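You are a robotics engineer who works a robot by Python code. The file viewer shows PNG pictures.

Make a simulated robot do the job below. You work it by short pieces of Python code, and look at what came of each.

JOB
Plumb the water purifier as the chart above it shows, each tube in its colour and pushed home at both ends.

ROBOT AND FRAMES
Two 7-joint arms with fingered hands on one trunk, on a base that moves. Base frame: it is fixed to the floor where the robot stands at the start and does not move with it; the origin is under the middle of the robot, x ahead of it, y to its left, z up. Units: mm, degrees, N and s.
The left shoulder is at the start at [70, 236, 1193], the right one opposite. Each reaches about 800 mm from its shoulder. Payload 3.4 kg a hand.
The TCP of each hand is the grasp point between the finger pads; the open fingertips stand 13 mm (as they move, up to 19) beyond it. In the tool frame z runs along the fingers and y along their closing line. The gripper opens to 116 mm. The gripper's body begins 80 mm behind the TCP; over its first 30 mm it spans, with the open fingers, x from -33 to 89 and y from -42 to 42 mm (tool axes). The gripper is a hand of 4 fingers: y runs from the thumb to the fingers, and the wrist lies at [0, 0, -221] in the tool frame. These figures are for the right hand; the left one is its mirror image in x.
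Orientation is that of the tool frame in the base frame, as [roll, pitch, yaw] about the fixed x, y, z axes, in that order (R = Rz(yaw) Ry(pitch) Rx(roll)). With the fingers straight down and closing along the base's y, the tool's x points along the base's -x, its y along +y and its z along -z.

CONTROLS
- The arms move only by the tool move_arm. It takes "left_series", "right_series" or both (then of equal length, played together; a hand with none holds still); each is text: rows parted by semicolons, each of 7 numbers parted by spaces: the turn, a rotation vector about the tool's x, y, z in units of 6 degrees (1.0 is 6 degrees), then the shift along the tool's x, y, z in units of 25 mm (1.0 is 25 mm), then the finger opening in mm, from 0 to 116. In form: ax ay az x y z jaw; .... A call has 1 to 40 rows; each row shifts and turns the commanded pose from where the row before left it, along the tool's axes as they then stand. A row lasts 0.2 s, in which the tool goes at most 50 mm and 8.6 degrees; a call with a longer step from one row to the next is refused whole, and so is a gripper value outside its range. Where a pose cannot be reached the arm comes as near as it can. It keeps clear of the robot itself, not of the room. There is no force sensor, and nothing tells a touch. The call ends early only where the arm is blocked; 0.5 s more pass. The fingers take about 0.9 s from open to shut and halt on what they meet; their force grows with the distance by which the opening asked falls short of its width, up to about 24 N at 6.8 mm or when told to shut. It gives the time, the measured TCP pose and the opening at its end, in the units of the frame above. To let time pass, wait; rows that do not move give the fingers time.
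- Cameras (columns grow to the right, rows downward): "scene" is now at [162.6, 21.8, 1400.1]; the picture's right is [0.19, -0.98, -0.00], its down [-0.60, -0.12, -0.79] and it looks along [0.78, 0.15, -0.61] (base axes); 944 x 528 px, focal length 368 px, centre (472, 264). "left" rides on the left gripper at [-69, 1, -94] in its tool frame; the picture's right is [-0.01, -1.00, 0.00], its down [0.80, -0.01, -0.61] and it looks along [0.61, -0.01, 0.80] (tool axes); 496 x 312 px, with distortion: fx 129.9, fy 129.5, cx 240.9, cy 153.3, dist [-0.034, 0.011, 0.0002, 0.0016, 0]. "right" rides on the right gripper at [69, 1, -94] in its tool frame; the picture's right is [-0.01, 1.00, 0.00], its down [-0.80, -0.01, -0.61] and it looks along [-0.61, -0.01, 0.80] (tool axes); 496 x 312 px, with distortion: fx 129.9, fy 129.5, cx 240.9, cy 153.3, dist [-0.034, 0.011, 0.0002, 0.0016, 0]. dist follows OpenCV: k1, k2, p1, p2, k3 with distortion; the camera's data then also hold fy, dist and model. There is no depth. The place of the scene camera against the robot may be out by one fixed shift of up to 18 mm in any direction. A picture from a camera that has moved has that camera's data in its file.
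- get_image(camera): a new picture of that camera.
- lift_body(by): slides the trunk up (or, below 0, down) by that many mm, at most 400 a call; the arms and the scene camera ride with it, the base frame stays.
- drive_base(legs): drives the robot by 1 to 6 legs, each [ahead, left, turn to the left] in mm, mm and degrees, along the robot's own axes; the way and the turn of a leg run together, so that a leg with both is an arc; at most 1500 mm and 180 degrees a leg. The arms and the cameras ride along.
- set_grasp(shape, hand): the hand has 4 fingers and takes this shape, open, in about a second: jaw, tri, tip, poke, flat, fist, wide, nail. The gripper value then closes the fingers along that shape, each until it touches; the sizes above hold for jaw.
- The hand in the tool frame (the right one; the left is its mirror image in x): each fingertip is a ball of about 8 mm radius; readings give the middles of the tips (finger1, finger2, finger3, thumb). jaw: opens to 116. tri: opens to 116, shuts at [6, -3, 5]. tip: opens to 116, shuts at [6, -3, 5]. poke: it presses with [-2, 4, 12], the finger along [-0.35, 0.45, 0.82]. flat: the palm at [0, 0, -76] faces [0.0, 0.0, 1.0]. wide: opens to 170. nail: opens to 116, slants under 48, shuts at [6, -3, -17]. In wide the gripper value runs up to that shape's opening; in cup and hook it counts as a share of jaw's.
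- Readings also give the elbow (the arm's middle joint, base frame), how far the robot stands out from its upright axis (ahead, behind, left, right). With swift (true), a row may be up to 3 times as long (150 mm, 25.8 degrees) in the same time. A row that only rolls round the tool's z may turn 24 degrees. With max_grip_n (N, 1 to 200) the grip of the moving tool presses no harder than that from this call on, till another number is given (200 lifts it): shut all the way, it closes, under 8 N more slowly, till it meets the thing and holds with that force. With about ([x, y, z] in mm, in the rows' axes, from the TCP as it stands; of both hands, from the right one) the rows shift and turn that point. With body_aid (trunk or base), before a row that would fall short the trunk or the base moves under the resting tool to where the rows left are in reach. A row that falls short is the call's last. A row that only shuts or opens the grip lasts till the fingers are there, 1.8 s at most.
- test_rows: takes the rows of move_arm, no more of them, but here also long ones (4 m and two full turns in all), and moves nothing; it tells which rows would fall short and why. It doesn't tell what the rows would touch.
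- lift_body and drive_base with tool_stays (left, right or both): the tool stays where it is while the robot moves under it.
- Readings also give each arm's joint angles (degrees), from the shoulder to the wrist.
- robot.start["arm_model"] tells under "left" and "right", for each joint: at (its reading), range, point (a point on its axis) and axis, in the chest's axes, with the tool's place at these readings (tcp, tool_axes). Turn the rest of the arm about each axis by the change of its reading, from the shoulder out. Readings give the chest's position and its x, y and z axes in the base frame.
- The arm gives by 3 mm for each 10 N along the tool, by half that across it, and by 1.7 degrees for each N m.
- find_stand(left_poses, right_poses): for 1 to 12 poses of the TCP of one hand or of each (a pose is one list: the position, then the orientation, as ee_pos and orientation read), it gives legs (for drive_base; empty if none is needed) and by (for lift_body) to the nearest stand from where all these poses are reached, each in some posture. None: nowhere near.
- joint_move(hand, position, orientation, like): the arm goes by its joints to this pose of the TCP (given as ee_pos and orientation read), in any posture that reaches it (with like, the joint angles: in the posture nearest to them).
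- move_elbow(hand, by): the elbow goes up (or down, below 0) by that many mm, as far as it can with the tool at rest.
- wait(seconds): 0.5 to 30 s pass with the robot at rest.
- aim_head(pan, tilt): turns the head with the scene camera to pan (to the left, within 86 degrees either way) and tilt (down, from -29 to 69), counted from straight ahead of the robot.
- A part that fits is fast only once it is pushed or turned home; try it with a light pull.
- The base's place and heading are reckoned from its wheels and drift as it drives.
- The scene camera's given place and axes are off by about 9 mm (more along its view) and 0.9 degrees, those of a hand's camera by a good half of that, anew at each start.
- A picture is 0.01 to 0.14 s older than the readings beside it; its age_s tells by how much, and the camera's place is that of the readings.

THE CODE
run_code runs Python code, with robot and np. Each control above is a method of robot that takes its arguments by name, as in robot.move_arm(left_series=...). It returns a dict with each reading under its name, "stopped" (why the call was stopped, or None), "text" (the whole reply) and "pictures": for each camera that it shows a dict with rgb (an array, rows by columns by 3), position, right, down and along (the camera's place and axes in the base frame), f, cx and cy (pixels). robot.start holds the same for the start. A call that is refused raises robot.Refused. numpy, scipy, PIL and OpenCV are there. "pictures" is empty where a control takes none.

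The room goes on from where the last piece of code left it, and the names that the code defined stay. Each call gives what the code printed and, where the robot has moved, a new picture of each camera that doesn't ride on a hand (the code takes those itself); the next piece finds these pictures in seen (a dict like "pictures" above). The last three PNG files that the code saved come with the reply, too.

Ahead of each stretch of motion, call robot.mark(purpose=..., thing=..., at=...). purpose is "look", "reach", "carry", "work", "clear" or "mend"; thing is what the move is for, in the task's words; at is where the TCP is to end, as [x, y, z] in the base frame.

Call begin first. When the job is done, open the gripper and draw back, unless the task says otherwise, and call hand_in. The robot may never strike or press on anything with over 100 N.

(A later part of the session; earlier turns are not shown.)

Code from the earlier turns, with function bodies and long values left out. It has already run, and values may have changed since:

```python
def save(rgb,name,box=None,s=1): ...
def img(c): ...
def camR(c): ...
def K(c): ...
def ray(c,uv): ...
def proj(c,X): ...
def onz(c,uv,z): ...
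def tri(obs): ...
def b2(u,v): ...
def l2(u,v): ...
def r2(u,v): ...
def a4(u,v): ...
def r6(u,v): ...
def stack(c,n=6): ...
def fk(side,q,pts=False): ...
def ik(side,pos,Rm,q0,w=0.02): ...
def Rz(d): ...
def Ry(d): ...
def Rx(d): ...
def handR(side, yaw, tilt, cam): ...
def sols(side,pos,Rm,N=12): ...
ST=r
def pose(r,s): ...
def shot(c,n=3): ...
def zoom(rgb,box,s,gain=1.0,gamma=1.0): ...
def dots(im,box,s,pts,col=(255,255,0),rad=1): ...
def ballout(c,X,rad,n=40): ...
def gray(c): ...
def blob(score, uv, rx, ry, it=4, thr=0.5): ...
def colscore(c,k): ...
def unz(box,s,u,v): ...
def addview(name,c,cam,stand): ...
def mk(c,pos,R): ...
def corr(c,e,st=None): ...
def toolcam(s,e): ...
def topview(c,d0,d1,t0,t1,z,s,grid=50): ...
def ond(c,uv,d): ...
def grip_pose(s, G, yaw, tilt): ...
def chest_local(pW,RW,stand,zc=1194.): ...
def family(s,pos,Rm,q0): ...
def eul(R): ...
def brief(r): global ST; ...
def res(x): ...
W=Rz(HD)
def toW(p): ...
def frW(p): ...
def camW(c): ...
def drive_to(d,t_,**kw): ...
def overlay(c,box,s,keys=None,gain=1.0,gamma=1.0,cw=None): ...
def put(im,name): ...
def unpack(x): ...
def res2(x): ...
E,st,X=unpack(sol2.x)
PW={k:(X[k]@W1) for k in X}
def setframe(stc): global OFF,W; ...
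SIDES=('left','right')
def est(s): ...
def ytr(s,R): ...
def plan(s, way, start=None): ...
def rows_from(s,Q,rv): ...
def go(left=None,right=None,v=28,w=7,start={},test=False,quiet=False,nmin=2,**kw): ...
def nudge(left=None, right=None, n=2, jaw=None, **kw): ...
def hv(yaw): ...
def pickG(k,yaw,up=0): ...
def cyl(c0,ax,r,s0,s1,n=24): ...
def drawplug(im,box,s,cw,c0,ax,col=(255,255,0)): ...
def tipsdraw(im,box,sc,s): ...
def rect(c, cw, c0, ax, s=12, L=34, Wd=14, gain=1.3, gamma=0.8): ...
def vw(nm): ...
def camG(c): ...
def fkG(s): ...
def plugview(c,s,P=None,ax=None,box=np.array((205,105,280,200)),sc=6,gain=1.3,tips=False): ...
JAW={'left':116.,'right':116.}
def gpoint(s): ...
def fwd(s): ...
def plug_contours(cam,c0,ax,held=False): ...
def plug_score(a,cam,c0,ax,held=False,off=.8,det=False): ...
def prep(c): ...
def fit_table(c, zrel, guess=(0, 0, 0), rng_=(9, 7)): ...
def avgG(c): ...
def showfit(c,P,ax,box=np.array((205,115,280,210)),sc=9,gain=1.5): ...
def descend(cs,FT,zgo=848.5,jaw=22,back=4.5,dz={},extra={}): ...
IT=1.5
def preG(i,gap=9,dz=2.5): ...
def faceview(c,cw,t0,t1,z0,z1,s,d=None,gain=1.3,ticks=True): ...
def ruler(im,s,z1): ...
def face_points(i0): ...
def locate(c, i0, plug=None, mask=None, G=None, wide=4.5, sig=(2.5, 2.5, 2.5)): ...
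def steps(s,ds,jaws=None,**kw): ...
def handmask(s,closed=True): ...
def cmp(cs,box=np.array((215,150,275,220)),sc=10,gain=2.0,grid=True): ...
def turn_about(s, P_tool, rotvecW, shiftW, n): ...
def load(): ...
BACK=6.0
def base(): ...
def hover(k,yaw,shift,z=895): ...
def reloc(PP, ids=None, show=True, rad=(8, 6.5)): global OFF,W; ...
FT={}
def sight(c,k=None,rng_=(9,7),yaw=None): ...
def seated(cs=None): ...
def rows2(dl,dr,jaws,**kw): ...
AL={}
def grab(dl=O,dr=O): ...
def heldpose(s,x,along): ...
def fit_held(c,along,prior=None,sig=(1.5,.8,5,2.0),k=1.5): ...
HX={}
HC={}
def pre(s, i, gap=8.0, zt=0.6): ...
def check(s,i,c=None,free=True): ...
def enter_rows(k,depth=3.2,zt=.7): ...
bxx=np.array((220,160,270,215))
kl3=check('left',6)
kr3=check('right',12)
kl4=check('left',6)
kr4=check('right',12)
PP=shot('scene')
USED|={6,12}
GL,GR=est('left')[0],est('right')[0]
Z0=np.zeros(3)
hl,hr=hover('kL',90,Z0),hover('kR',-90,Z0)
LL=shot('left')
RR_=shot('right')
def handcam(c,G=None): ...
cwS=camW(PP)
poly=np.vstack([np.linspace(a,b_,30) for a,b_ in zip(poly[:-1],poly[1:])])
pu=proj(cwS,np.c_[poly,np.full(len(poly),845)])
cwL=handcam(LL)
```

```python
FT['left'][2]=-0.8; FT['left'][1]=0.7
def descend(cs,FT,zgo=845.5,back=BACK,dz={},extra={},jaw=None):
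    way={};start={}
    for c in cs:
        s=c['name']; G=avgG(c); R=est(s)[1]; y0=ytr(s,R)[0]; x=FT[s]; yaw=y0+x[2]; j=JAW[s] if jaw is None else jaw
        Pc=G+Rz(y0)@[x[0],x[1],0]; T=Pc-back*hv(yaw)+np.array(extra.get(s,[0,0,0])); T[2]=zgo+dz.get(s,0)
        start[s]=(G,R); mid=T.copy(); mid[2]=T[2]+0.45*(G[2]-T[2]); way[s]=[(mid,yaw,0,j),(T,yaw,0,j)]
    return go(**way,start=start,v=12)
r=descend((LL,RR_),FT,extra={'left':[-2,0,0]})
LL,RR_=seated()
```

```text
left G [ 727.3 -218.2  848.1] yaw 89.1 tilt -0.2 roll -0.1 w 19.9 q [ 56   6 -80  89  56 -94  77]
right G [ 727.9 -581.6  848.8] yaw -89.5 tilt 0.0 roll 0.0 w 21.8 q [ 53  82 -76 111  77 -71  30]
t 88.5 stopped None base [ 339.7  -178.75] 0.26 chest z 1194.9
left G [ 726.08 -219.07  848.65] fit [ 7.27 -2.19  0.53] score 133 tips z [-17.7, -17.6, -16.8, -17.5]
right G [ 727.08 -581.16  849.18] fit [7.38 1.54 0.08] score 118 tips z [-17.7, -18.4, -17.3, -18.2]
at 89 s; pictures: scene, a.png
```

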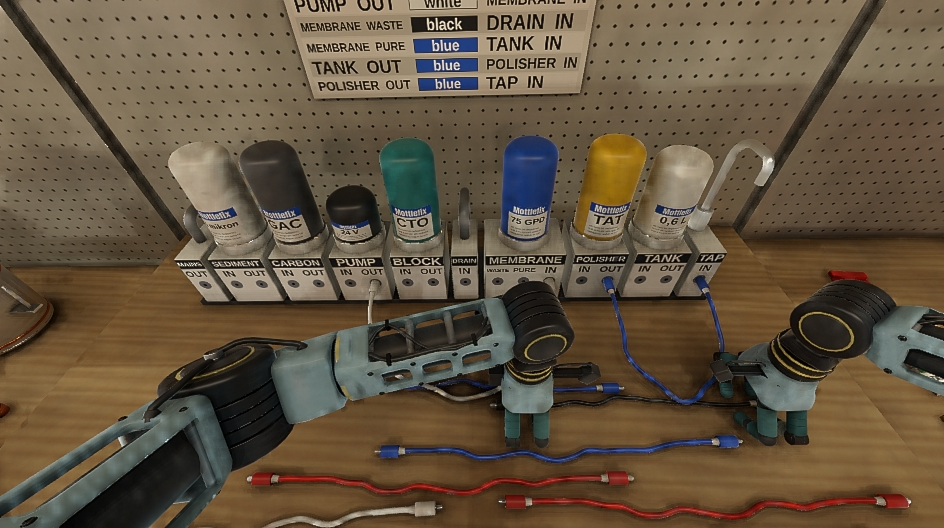

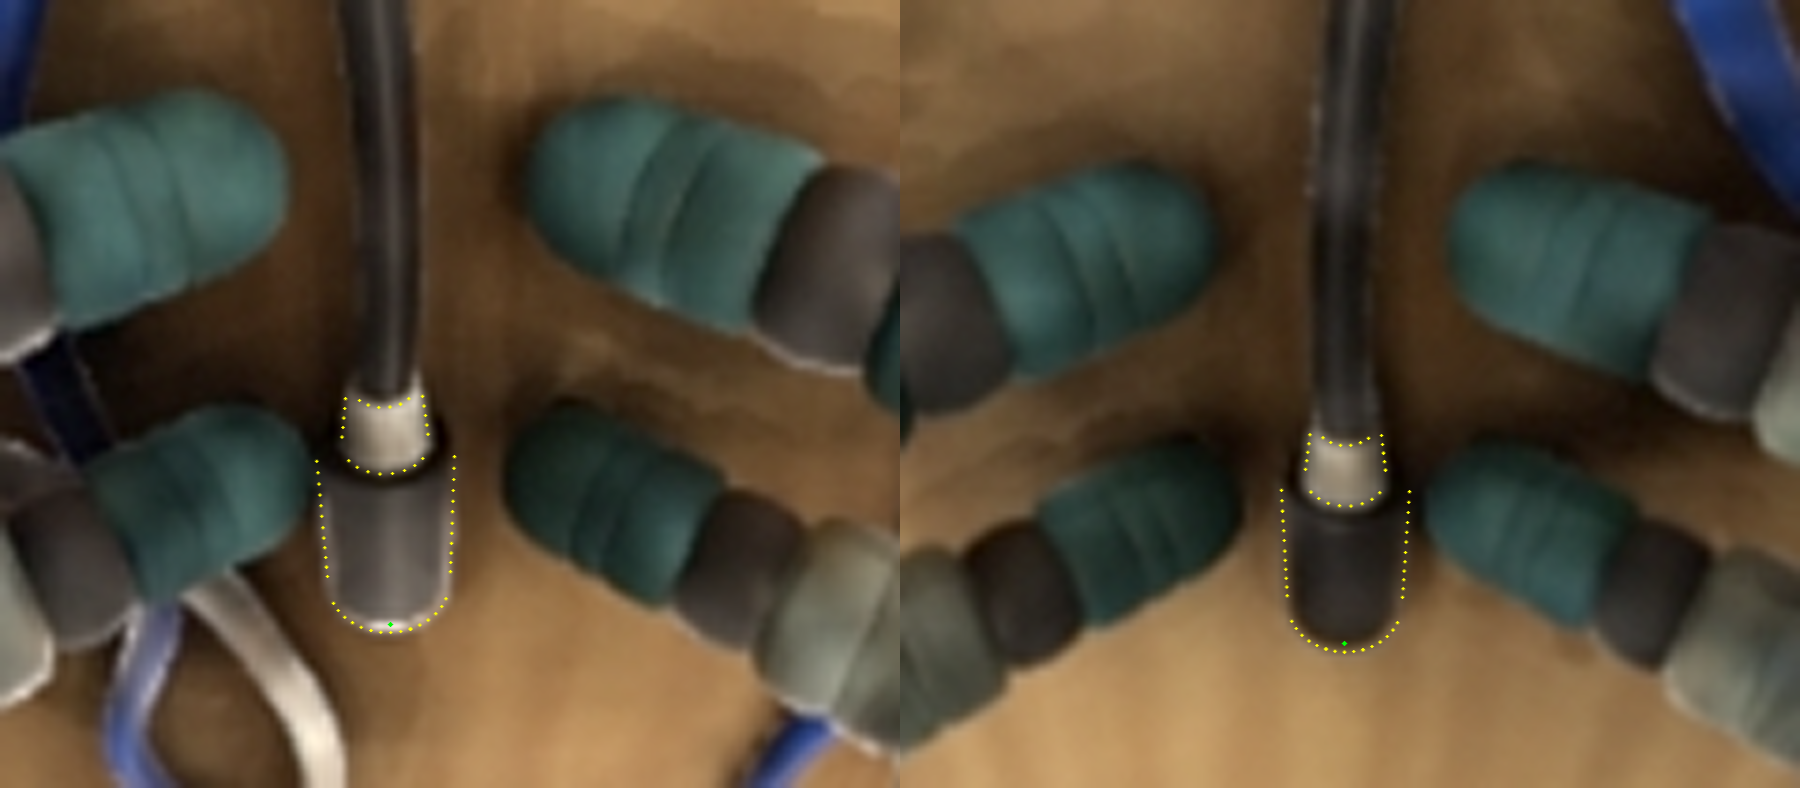

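```python
cs,ims=grab()
robot.mark(purpose="carry",thing="black tube",at=frW(PW[9]-[56,0,14]).tolist())
up=[(0,0,7),(-3,0,6),(-10,0,5),(-12,0,7),(-6,0,10)]
r=rows2(up,up,[0]*5)
def heldfit():
    out=[]
    for s in SIDES:
        c=shot(s); xh,pl=fit_held(c,AL[s]); HX[s]=xh; HC[s]=c; print(s,'along %.1f'%AL[s],xh,ST[s+'_fingertips']); out.append(showfit(c,*pl,box=np.array((210,125,275,215)),sc=7))
    return out
i2=heldfit(); put(np.hstack([ims[0],i2[0],ims[1],i2[1]]),'a.png')
```

```text
left G [ 727.  -219.7  847.4] yaw 89.0 tilt -0.1 roll -0.1 w 6.7 q [ 56   6 -80  88  56 -94  77]
right G [ 727.9 -581.2  848.8] yaw -89.5 tilt 0.0 roll 0.0 w 7.1 q [ 53  82 -76 111  77 -71  30]
t 89.4 stopped None base [ 339.7  -178.75] 0.26 chest z 1194.7
left gripped [7.67 0.29 3.25] tips [[-19.2, 10.6, -18.2], [19.3, 15.3, -18.3], [18.4, -13.7, -18.9], [-18.9, -8.7, -18.0]]
right gripped [ 7.8  -0.17 -1.8 ] tips [[19.4, 11.0, -18.9], [-18.8, 14.9, -17.7], [-18.1, -14.2, -17.8], [19.5, -8.6, -17.2]]
left G [ 695.2 -221.   880.2] yaw 89.1 tilt -0.2 roll -0.1 w 4.9 q [  56    7  -78   98   58 -100   84]
right G [ 697.1 -582.1  881.2] yaw -89.5 tilt 0.0 roll -0.1 w 4.0 q [ 53  90 -74 120  79 -72  32]
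t 91.7 stopped None base [ 339.7  -178.75] 0.26 chest z 1193.4
left along 7.7 [ 1.73 -0.33  1.64 -1.5 ] [[-19.4, 9.2, -17.7], [18.9, 14.9, -17.4], [19.2, -13.0, -17.7], [-17.9, -7.7, -16.6]]
right along 7.8 [ 1.27  0.13 -2.16 -1.26] [[18.6, 10.0, -17.8], [-19.1, 12.1, -18.8], [-18.4, -12.6, -17.8], [19.1, -8.3, -17.2]]
at 92 s; pictures: scene, a.png
```

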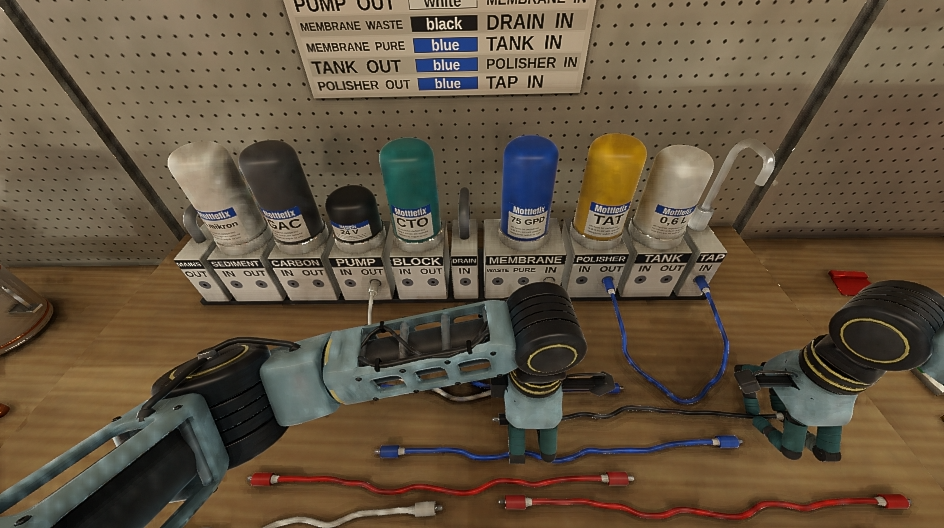

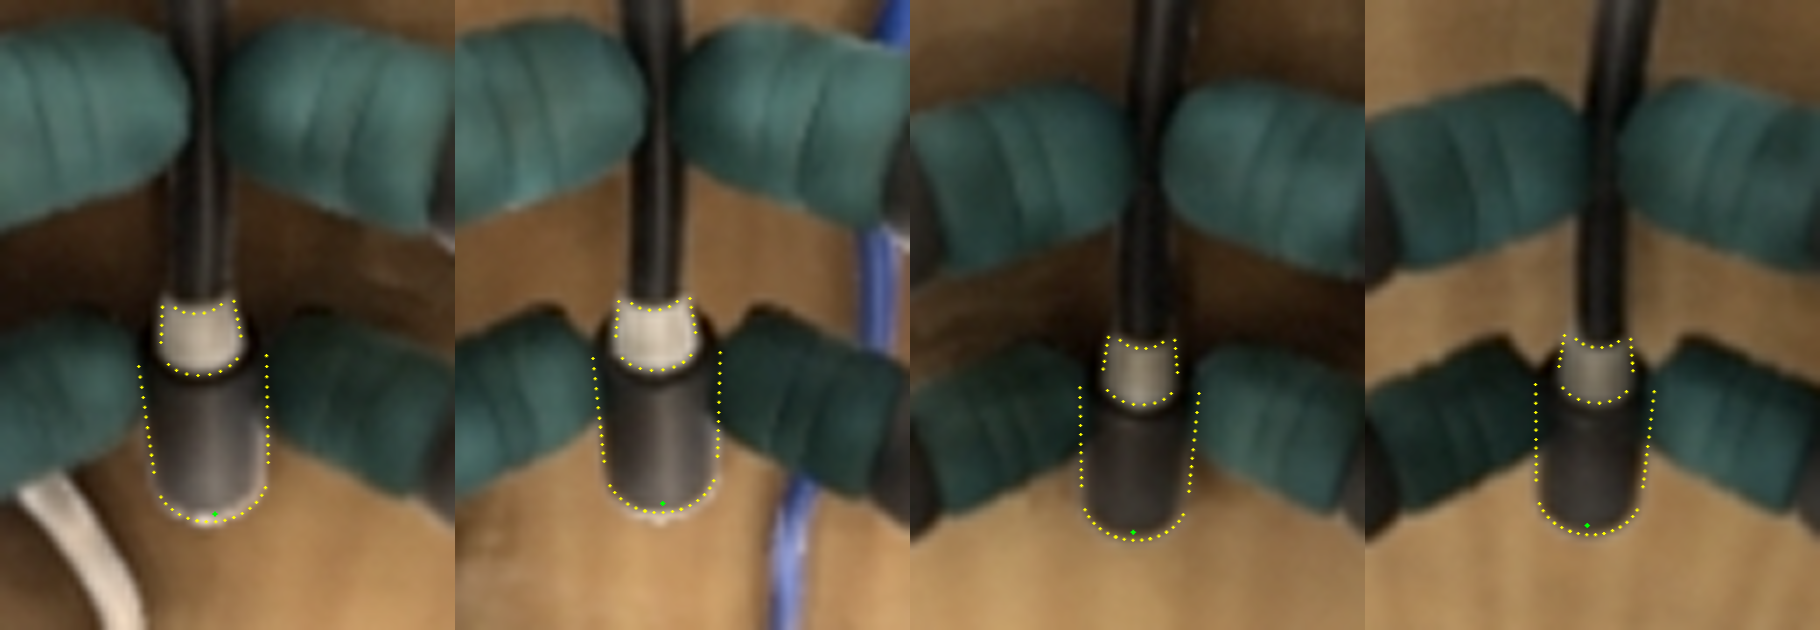

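```python
gl,yl=pre('left',9)
r=go(left=[((730,-198,945),66,0,0),((808,-172,975),30,1,0),((866,-159,935),5,IT,0),(gl,yl,IT,0)],
     right=[((730,-505,945),-66,0,0),((798,-405,975),-30,1,0),((848,-355,955),-8,IT,0),((866,-345,942),-3,IT,0)],v=28,w=7)
kl=check('left',9); print(load())
put(kl['im'],'a.png')
```

```text
left G [ 893.2 -152.7  903.3] yaw -0.8 tilt 1.5 roll -0.2 w 4.9 q [ 73  12 -80  69  71 -89 -35]
right G [ 866.2 -345.8  942.7] yaw -3.4 tilt 1.8 roll 0.1 w 4.0 q [ 73  39 -76  94  76 -93 -34]
t 95.6 stopped None base [ 339.7  -178.75] 0.26 chest z 1194.7
left held(drop,side,yaw,pitch) [ 2.55 -0.33  1.48 -2.91] G-port [-38.17   2.3    3.64] tip-port [-8.97  2.17  0.21] loc [ 0.2  -0.08  0.21] {'b': (31, -0.0), 'r5': (35, 0.1), 'r9': (25, -0.3), 't': (40, -0.3)}
pitch -0.0034
at 96 s; pictures: scene, a.png
```

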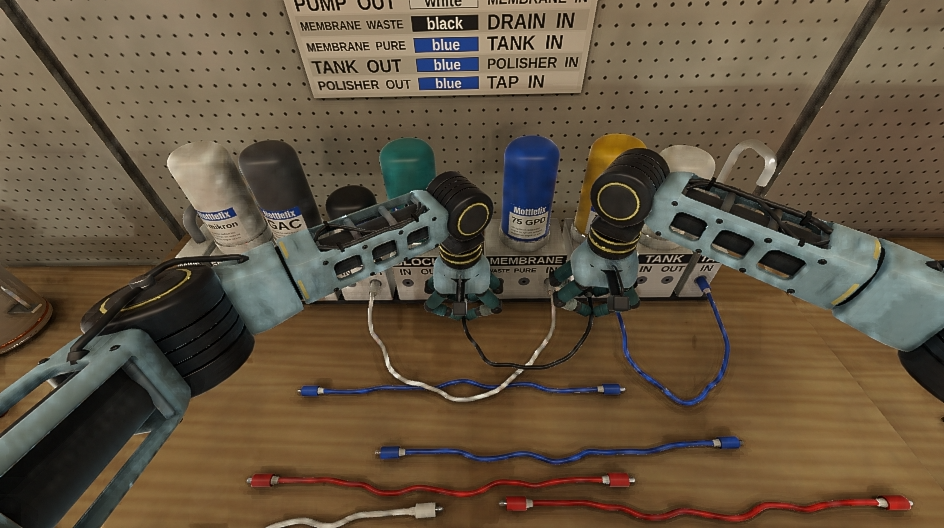

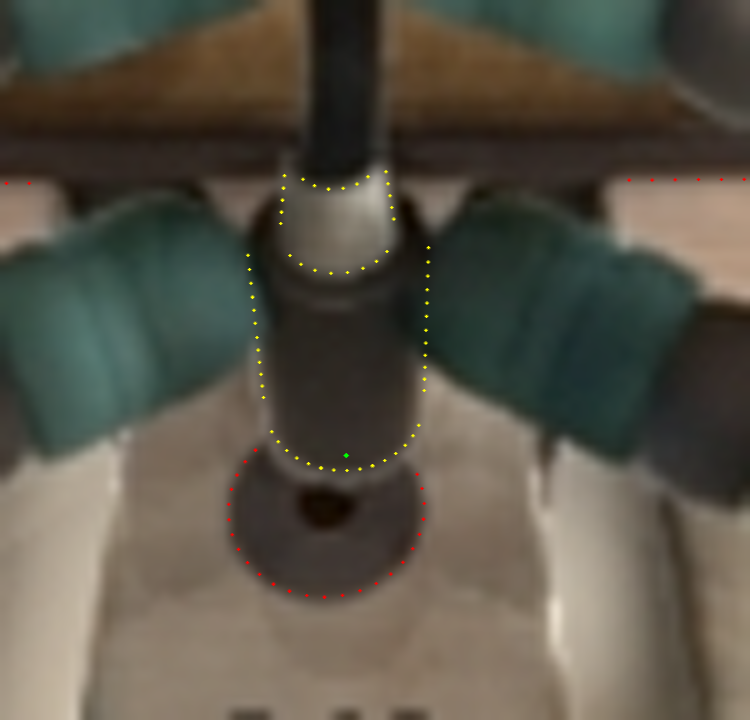

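```python
robot.mark(purpose="work",thing="black tube into DRAIN IN",at=frW(PW[9]-[37,0,14]).tolist())
kl['e'][1]=1.9; kl['e'][2]=1.9
r=steps('left',enter_rows(kl))
kl2=check('left',9); print(load())
put(cmp([kl['c'],kl2['c']],box=bxx,sc=11,gain=2.2),'a.png')
```

```text
left G [ 903.9 -155.9  900.8] yaw -0.9 tilt 1.6 roll -0.2 w 4.5 q [ 73   9 -80  64  71 -88 -38]
right G [ 865.7 -345.7  943.1] yaw -3.3 tilt 2.0 roll 0.1 w 4.0 q [ 73  39 -76  94  76 -93 -34]
t 96.7 stopped None base [ 339.7  -178.75] 0.26 chest z 1195.9
left held(drop,side,yaw,pitch) [ 1.8  -0.28  1.92 -0.22] G-port [-27.49  -0.32   2.52] tip-port [ 1.68 -0.19  0.93] loc [-0.83  0.27 -0.1 ] {'b': (24, 0.1), 'r5': (35, 0.1), 'r9': (17, -0.26), 't': (38, -0.31)}
pitch -0.0029
at 97 s; pictures: scene, a.png
```

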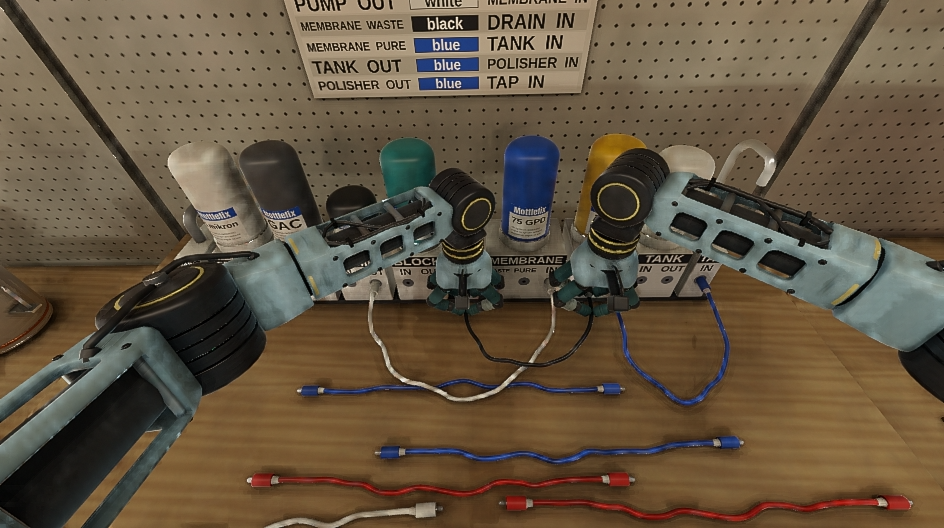

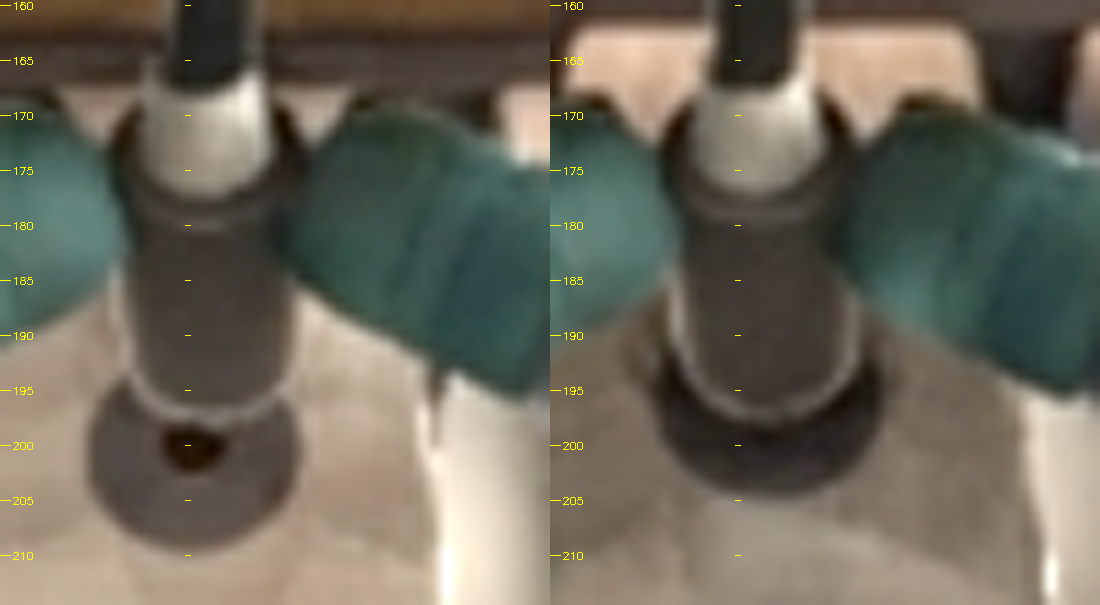

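```python
def home(s,i,k2,push=13.3,pull=9.0,zt=2.3):
    g=k2['lo']['G']-PW[i]; e=k2['e']
    r=steps(s,[(push*.12,np.clip(-e[1]*.6,-.8,.8),np.clip((zt-g[2])*.7,-1.2,1.5))]+[(push*.22,0,0)]*4,max_grip_n=8)
    k3=check(s,i); print(load()); ks=[k2,k3]
    slip=(k3['lo']['G']-PW[i])[0]+12+AL[s]; print('hand past flush by %.1f'%slip)
    if -.3<slip<5:
        r=steps(s,[(-pull*.4,0,0),(-pull*.3,0,0),(-pull*.3,0,0)]); ks.append(check(s,i)); print(load())
    put(cmp([k['c'] for k in ks],box=bxx,sc=11,gain=2.2),'a.png'); return ks
ks=home('left',9,kl2)
```

```text
left G [ 915.5 -154.3  902.5] yaw -0.7 tilt 1.9 roll -0.0 w 3.2 q [ 74   7 -80  58  71 -87 -41]
right G [ 864.6 -344.3  944.6] yaw -3.2 tilt 2.1 roll 0.1 w 4.0 q [ 73  39 -76  94  76 -93 -34]
t 98.2 stopped None base [ 339.6  -178.72] 0.26 chest z 1194.6
left held(drop,side,yaw,pitch) [ 1.88  0.11  1.95 -1.2 ] G-port [-15.89  -0.9    3.23] tip-port [13.31 -0.24  1.35] loc [ 0.39 -1.19 -0.2 ] {'b': (21, 0.1), 'r10': (8, 0.02), 'r5': (35, 0.0), 'r8': (10, 0.06), 't': (37, -0.18)}
pitch 0.0000
hand past flush by 3.8
left G [ 911.4 -154.5  903.5] yaw -0.7 tilt 1.8 roll -0.0 w 3.2 q [ 74   8 -80  62  70 -88 -39]
right G [ 867.6 -345.8  942.9] yaw -3.3 tilt 1.9 roll 0.2 w 4.0 q [ 73  40 -76  94  76 -93 -34]
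t 99.2 stopped None base [ 340.01 -178.75] 0.26 chest z 1194.5
left held(drop,side,yaw,pitch) [ 3.26 -0.    2.26 -0.35] G-port [-19.74  -3.06   3.64] tip-port [ 9.51 -2.37  1.1 ] loc [-0.72 -2.81  0.25] {'b': (23, -0.02), 'r10': (1, -1.48), 'r5': (35, -0.01), 'r8': (7, 0.29), 't': (37, -0.17)}
pitch -0.0044
at 99 s; pictures: scene, a.png
```

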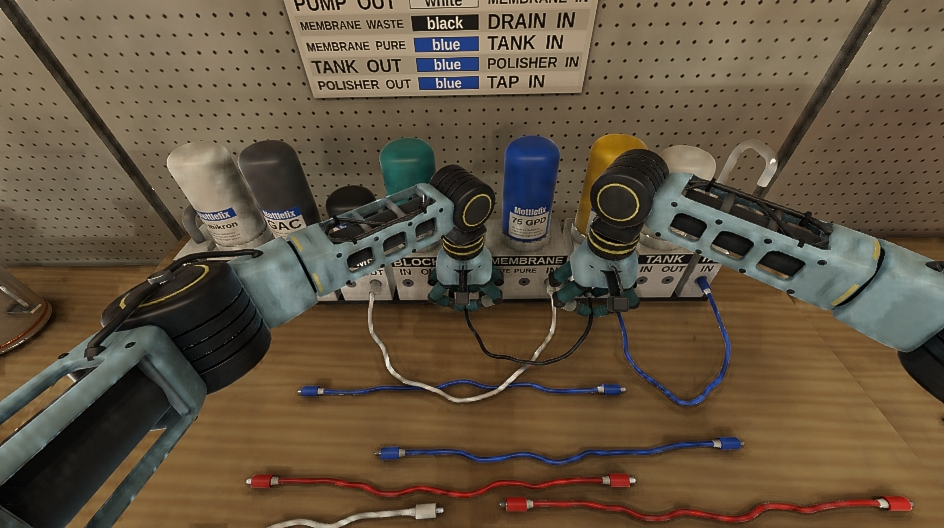

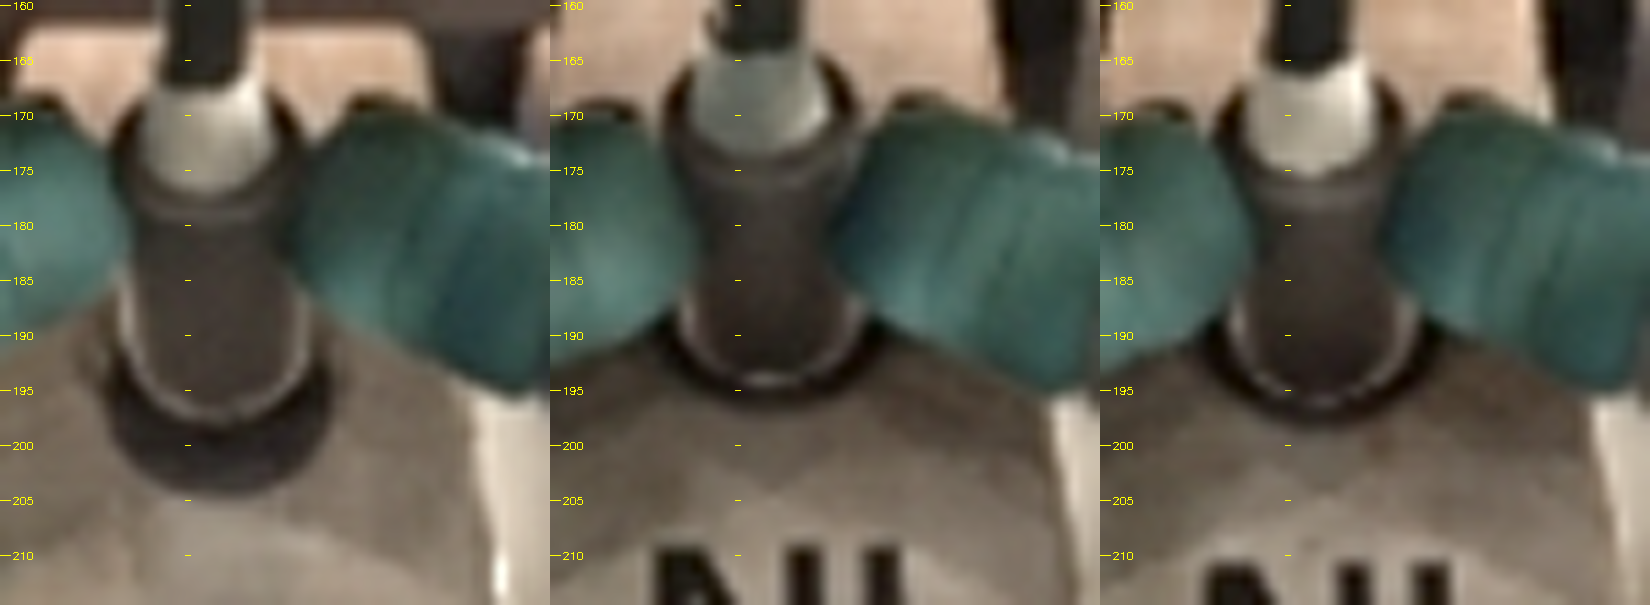

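```python
USED.add(9)
robot.mark(purpose="clear",thing="black tube",at=frW([890,-150,930]).tolist())
r=steps('left',[(2,0,0)],[20])
GL,GR=est('left')[0],est('right')[0]
robot.mark(purpose="carry",thing="black tube into MEMBRANE WASTE",at=frW(PW[10]-[56,0,14]).tolist())
gr,yr=pre('right',10); hl=hover('bBL',90,Z0)
r=go(left=[(GL+[-2,0,28],0,IT,24),((870,-100,955),10,0,24),((810,10,955),48,0,22),((765,62,930),80,0,22),(hl,90,0,21)],
     right=[(GR,-3,IT,0),(GR+[0,20,0],-2,IT,0),((872,-245,936),0,IT,0),((884,-217,912),yr,IT,0),(gr,yr,IT,0)],v=34,w=7.5)
kr=check('right',10); print(load())
put(np.hstack([kr['im'],cmp([kr['c']],box=bxx,sc=13,gain=2.2)[:720] if 0 else zoom(kr['c']['rgb'],(150,120,330,240),6,1.6,.75)]),'a.png')
```

```text
left G [ 912.  -155.7  900.8] yaw -0.9 tilt 1.6 roll -0.2 w 18.6 q [ 74   8 -80  61  70 -88 -39]
right G [ 866.5 -346.2  943. ] yaw -3.3 tilt 1.9 roll 0.2 w 4.0 q [ 73  39 -76  94  76 -93 -34]
t 99.9 stopped None base [ 339.57 -178.81] 0.26 chest z 1193.5
left G [753.9  77.7 895.2] yaw 90.0 tilt -0.2 roll -0.2 w 22.5 q [ 55  61 -67 116  71 -89  52]
right G [ 893.5 -210.7  900.2] yaw 1.8 tilt 1.3 roll -0.1 w 4.0 q [ 73  12 -81  69  71 -88 -36]
t 104.6 stopped None base [ 339.7  -178.75] 0.26 chest z 1194.9
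right held(drop,side,yaw,pitch) [ 0.94  0.37 -2.82 -0.75] G-port [-36.93   0.44   1.47] tip-port [-7.64  0.37  0.32] loc [ 0.52 -0.52 -0.57] {'b': (37, 0.1), 'r10': (23, -0.1), 'r11': (3, -0.4), 'r13': (36, 0.01), 'r7': (36, 0.01), 't': (53, -0.2)}
pitch -0.0030
at 105 s; pictures: scene, a.png
```

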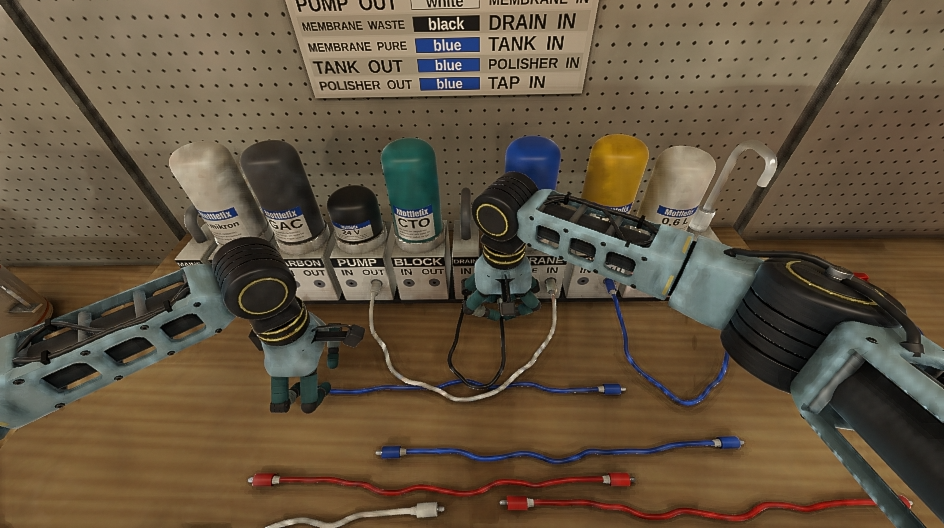

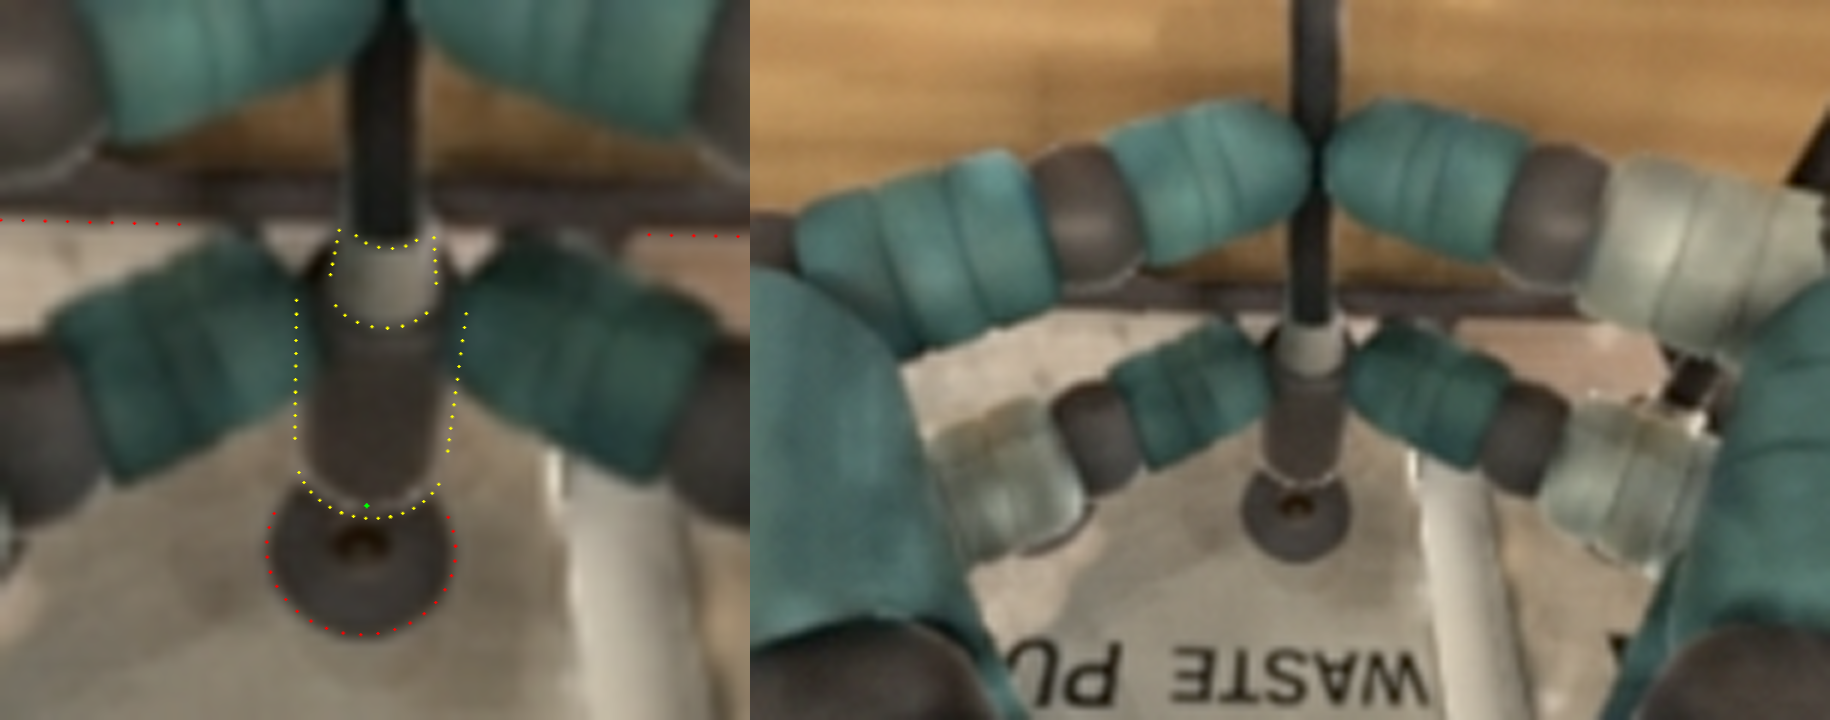

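```python
def plug_in(s,i,k,zG=2.1,**kw):
    e=k['e'].copy(); g=k['lo']['G']-PW[i]; dz=.5*(zG-g[2])+.5*(.7-e[2]); e[2]=.7-dz
    r=steps(s,enter_rows({'e':e})); k2=check(s,i); print(load())
    if abs(k2['e'][1])<1.6 and -.8<k2['e'][2]<2.3 and k2['e'][0]>0.3: return home(s,i,k2,**kw)
    print('not lined up'); put(cmp([k['c'],k2['c']],box=bxx,sc=11,gain=2.2),'a.png'); return [k2]
robot.mark(purpose="work",thing="black tube into MEMBRANE WASTE",at=frW(PW[10]-[37,0,14]).tolist())
ks=plug_in('right',10,kr)
```

```text
left G [754.3  78.9 893.3] yaw 90.0 tilt -0.2 roll -0.1 w 22.5 q [ 55  60 -68 116  71 -89  52]
right G [ 902.5 -212.2  900.5] yaw 1.9 tilt 1.3 roll -0.1 w 4.2 q [ 73  11 -80  65  71 -88 -39]
t 106.0 stopped None base [ 339.6  -178.72] 0.26 chest z 1194.6
right held(drop,side,yaw,pitch) [ 1.16  0.27 -2.61 -0.03] G-port [-27.66  -0.89   1.95] tip-port [ 1.63 -0.89  0.92] loc [ 1.07 -1.13  0.01] {'b': (31, 0.21), 'r10': (16, -0.25), 'r13': (36, 0.05), 'r7': (36, 0.08), 't': (57, -0.2)}
pitch -0.0024
left G [753.9  77.9 894.7] yaw 89.9 tilt -0.2 roll 0.0 w 22.5 q [ 55  60 -68 115  71 -89  52]
right G [ 913.  -213.   902.4] yaw 1.9 tilt 1.6 roll -0.1 w 3.0 q [ 74   9 -80  60  71 -88 -41]
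t 107.5 stopped None base [ 339.57 -178.81] 0.26 chest z 1195.2
right held(drop,side,yaw,pitch) [ 0.98  0.34 -2.14 -0.7 ] G-port [-17.08  -0.26   2.92] tip-port [12.21  0.02  1.86] loc [ 0.74  0.37 -0.78] {'b': (29, 0.17), 'r13': (36, 0.09), 'r7': (36, 0.02), 't': (60, -0.19)}
pitch -0.0003
hand past flush by 2.7
left G [755.5  78.5 894.4] yaw 89.9 tilt -0.2 roll -0.1 w 22.5 q [ 55  60 -68 116  71 -89  52]
right G [ 911.6 -211.   902.9] yaw 1.8 tilt 1.6 roll -0.1 w 3.0 q [ 74  10 -80  63  71 -88 -40]
t 108.4 stopped None base [ 339.92 -178.71] 0.26 chest z 1195.0
right held(drop,side,yaw,pitch) [ 0.14  0.38 -1.95 -0.23] G-port [-18.78  -0.67   2.65] tip-port [10.5  -0.25  2.64] loc [ 0.72 -1.36 -1.  ] {'b': (28, 0.2), 'r13': (36, 0.09), 'r7': (36, 0.05), 't': (59, -0.1)}
pitch -0.0034
at 108 s; pictures: scene, a.png
```

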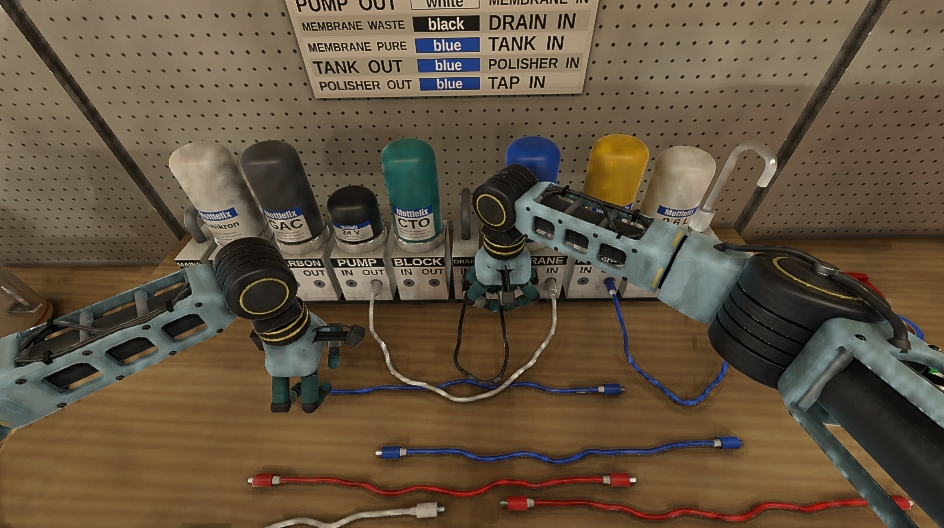

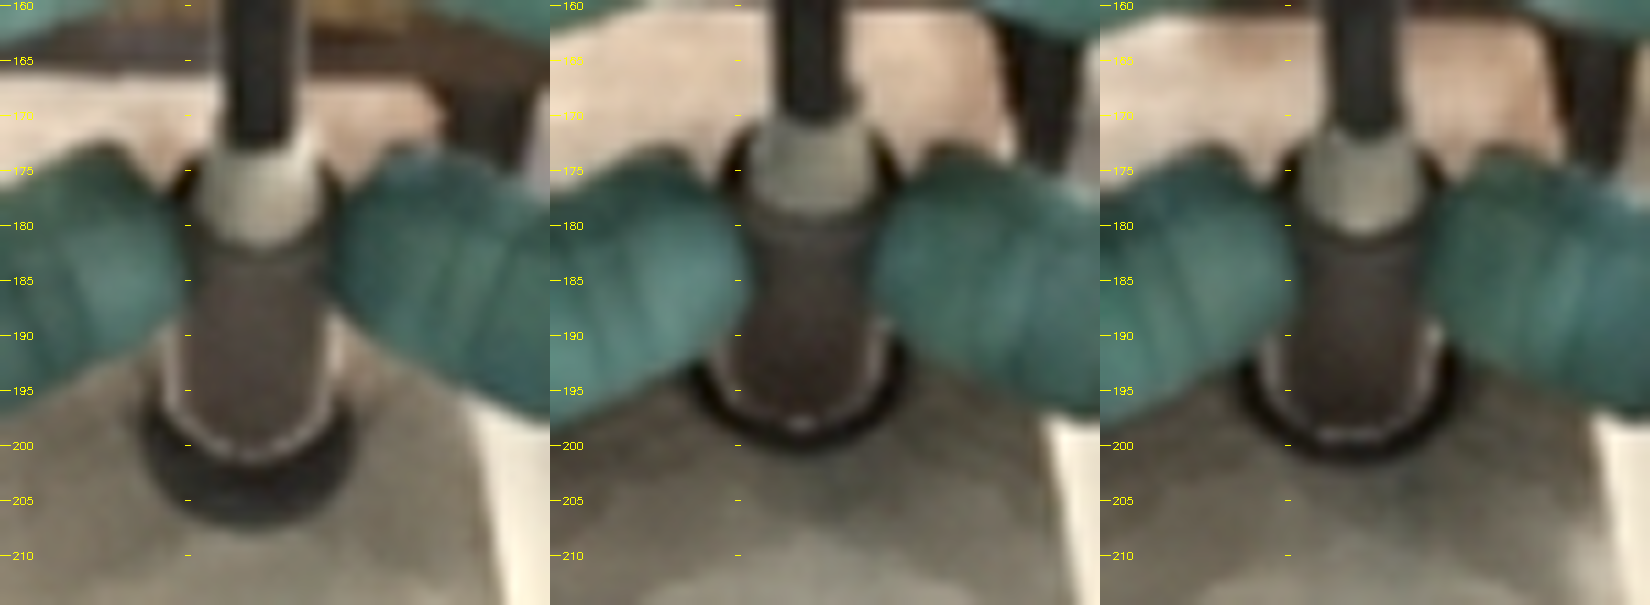

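```python
USED.add(10)
robot.mark(purpose="clear",thing="black tube",at=frW([890,-213,930]).tolist())
r=steps('right',[(1.5,0,0)],[20])
GR=est('right')[0]
robot.mark(purpose="reach",thing="blue tube",at=frW(PW['bBR']).tolist())
hr=hover('bBR',-90,Z0)
r=go(right=[(GR+[-2,0,28],0,IT,24),((868,-240,955),-14,0,24),((790,-335,945),-62,0,22),(hr,-90,0,21)],v=34,w=7.5)
LL=shot('left'); RR_=shot('right')
put(np.hstack([sight(LL,'bBL'),sight(RR_,'bBR')]),'b.png')
```

```text
left G [754.8  79.8 894.3] yaw 89.9 tilt -0.2 roll -0.0 w 22.5 q [ 55  60 -68 116  71 -89  52]
right G [ 908.9 -210.9  899.9] yaw 1.8 tilt 1.3 roll -0.2 w 19.2 q [ 74  10 -80  62  71 -88 -40]
t 109.1 stopped None base [ 339.6  -178.72] 0.26 chest z 1194.0
left G [755.4  77.7 893.9] yaw 89.9 tilt -0.2 roll -0.1 w 22.5 q [ 56  61 -69 116  72 -89  52]
right G [ 754.8 -371.7  896.6] yaw -89.7 tilt -0.2 roll 0.2 w 21.1 q [ 60  50 -73 115  70 -91  62]
t 113.2 stopped None base [ 339.7  -178.75] 0.26 chest z 1194.1
left G [754.2   77.62 894.52] expected [5.77 0.06] fit [ 4.55 -0.9   0.25] score 206
right G [ 754.27 -370.61  896.84] expected [ 4.89 -0.26] fit [ 3.15 -0.5  -2.48] score 159
at 113 s; pictures: scene, b.png
```

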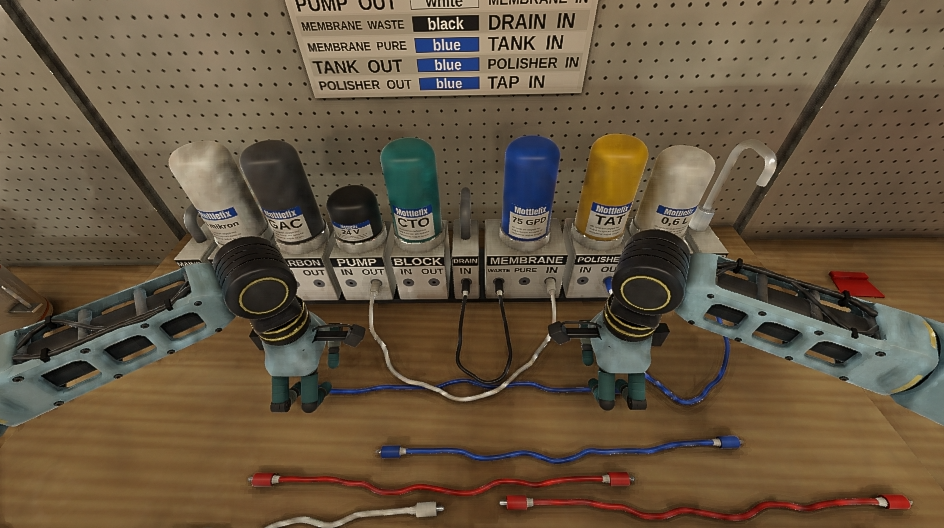

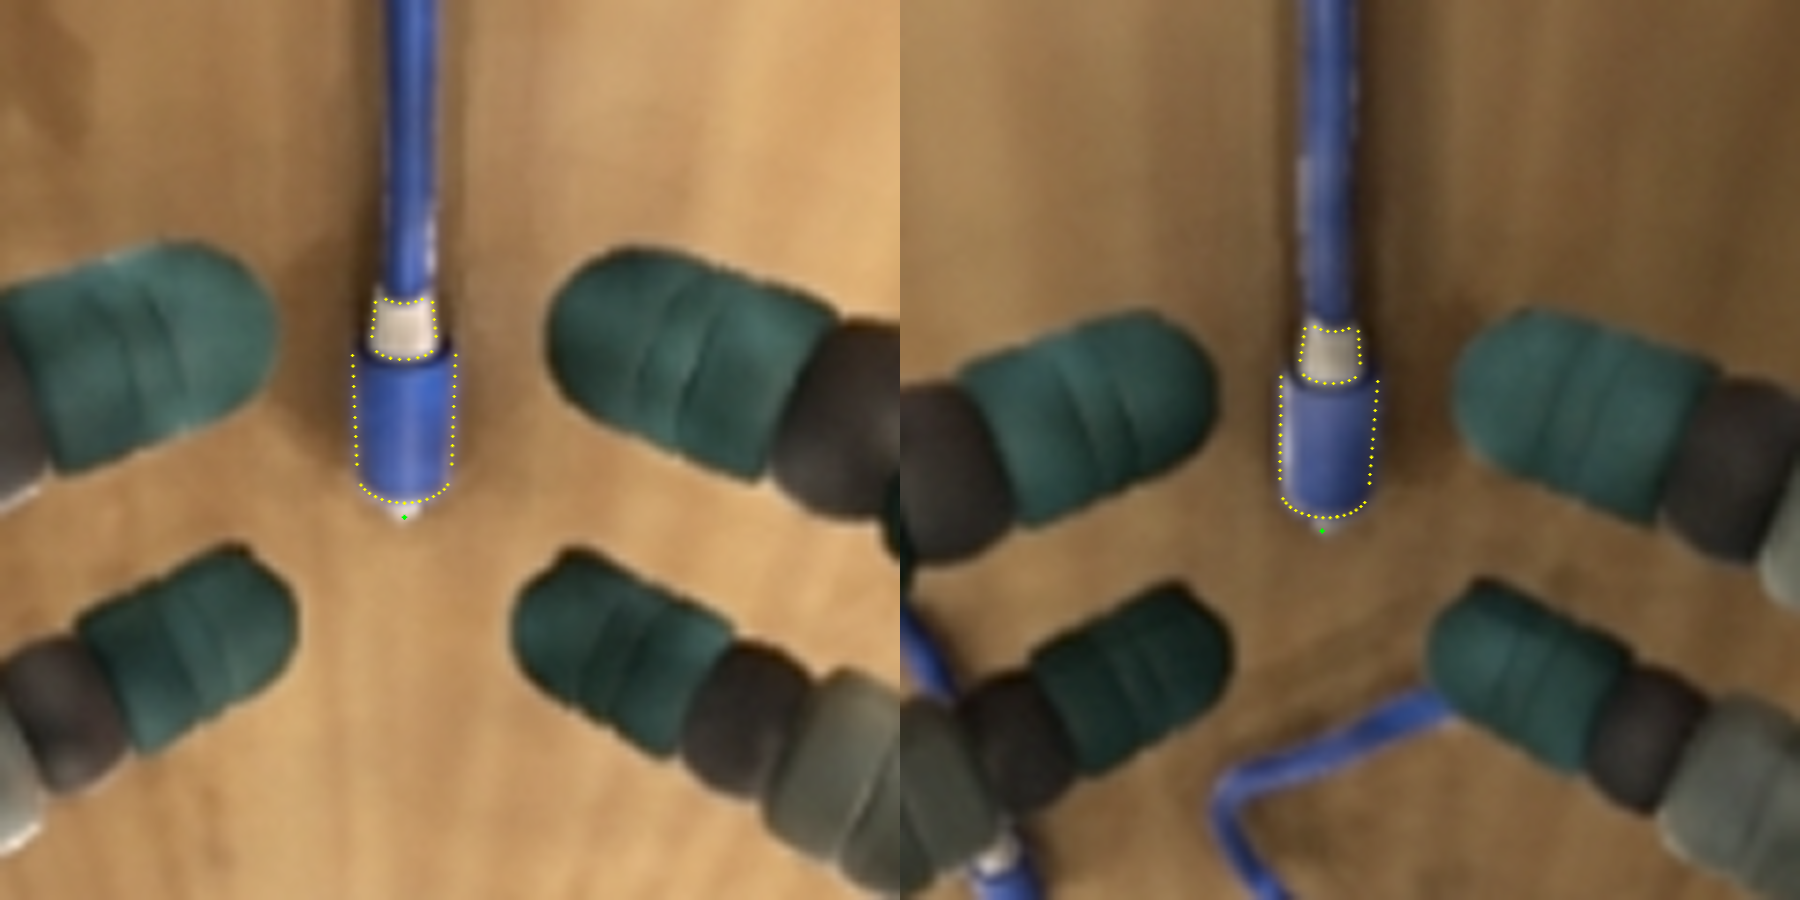

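```python
FT['right'][2]=-1.0
r=descend((LL,RR_),FT,back=5.3)
LL,RR_=seated()
```

```text
left G [755.7  77.  848.2] yaw 89.8 tilt -0.1 roll 0.2 w 21.9 q [ 52  58 -72 111  67 -83  51]
right G [ 754.  -367.5  848.7] yaw -90.7 tilt 0.2 roll 0.1 w 21.8 q [ 55  48 -76 110  64 -86  61]
t 115.0 stopped None base [ 339.7  -178.75] 0.26 chest z 1194.5
left G [754.43  76.83 848.19] fit [5.91 0.3  1.  ] score 156 tips z [-17.8, -18.1, -18.0, -17.8]
right G [ 753.33 -367.84  848.67] fit [5.56 1.05 0.3 ] score 126 tips z [-18.2, -18.7, -18.1, -17.7]
at 115 s; pictures: scene, a.png
```

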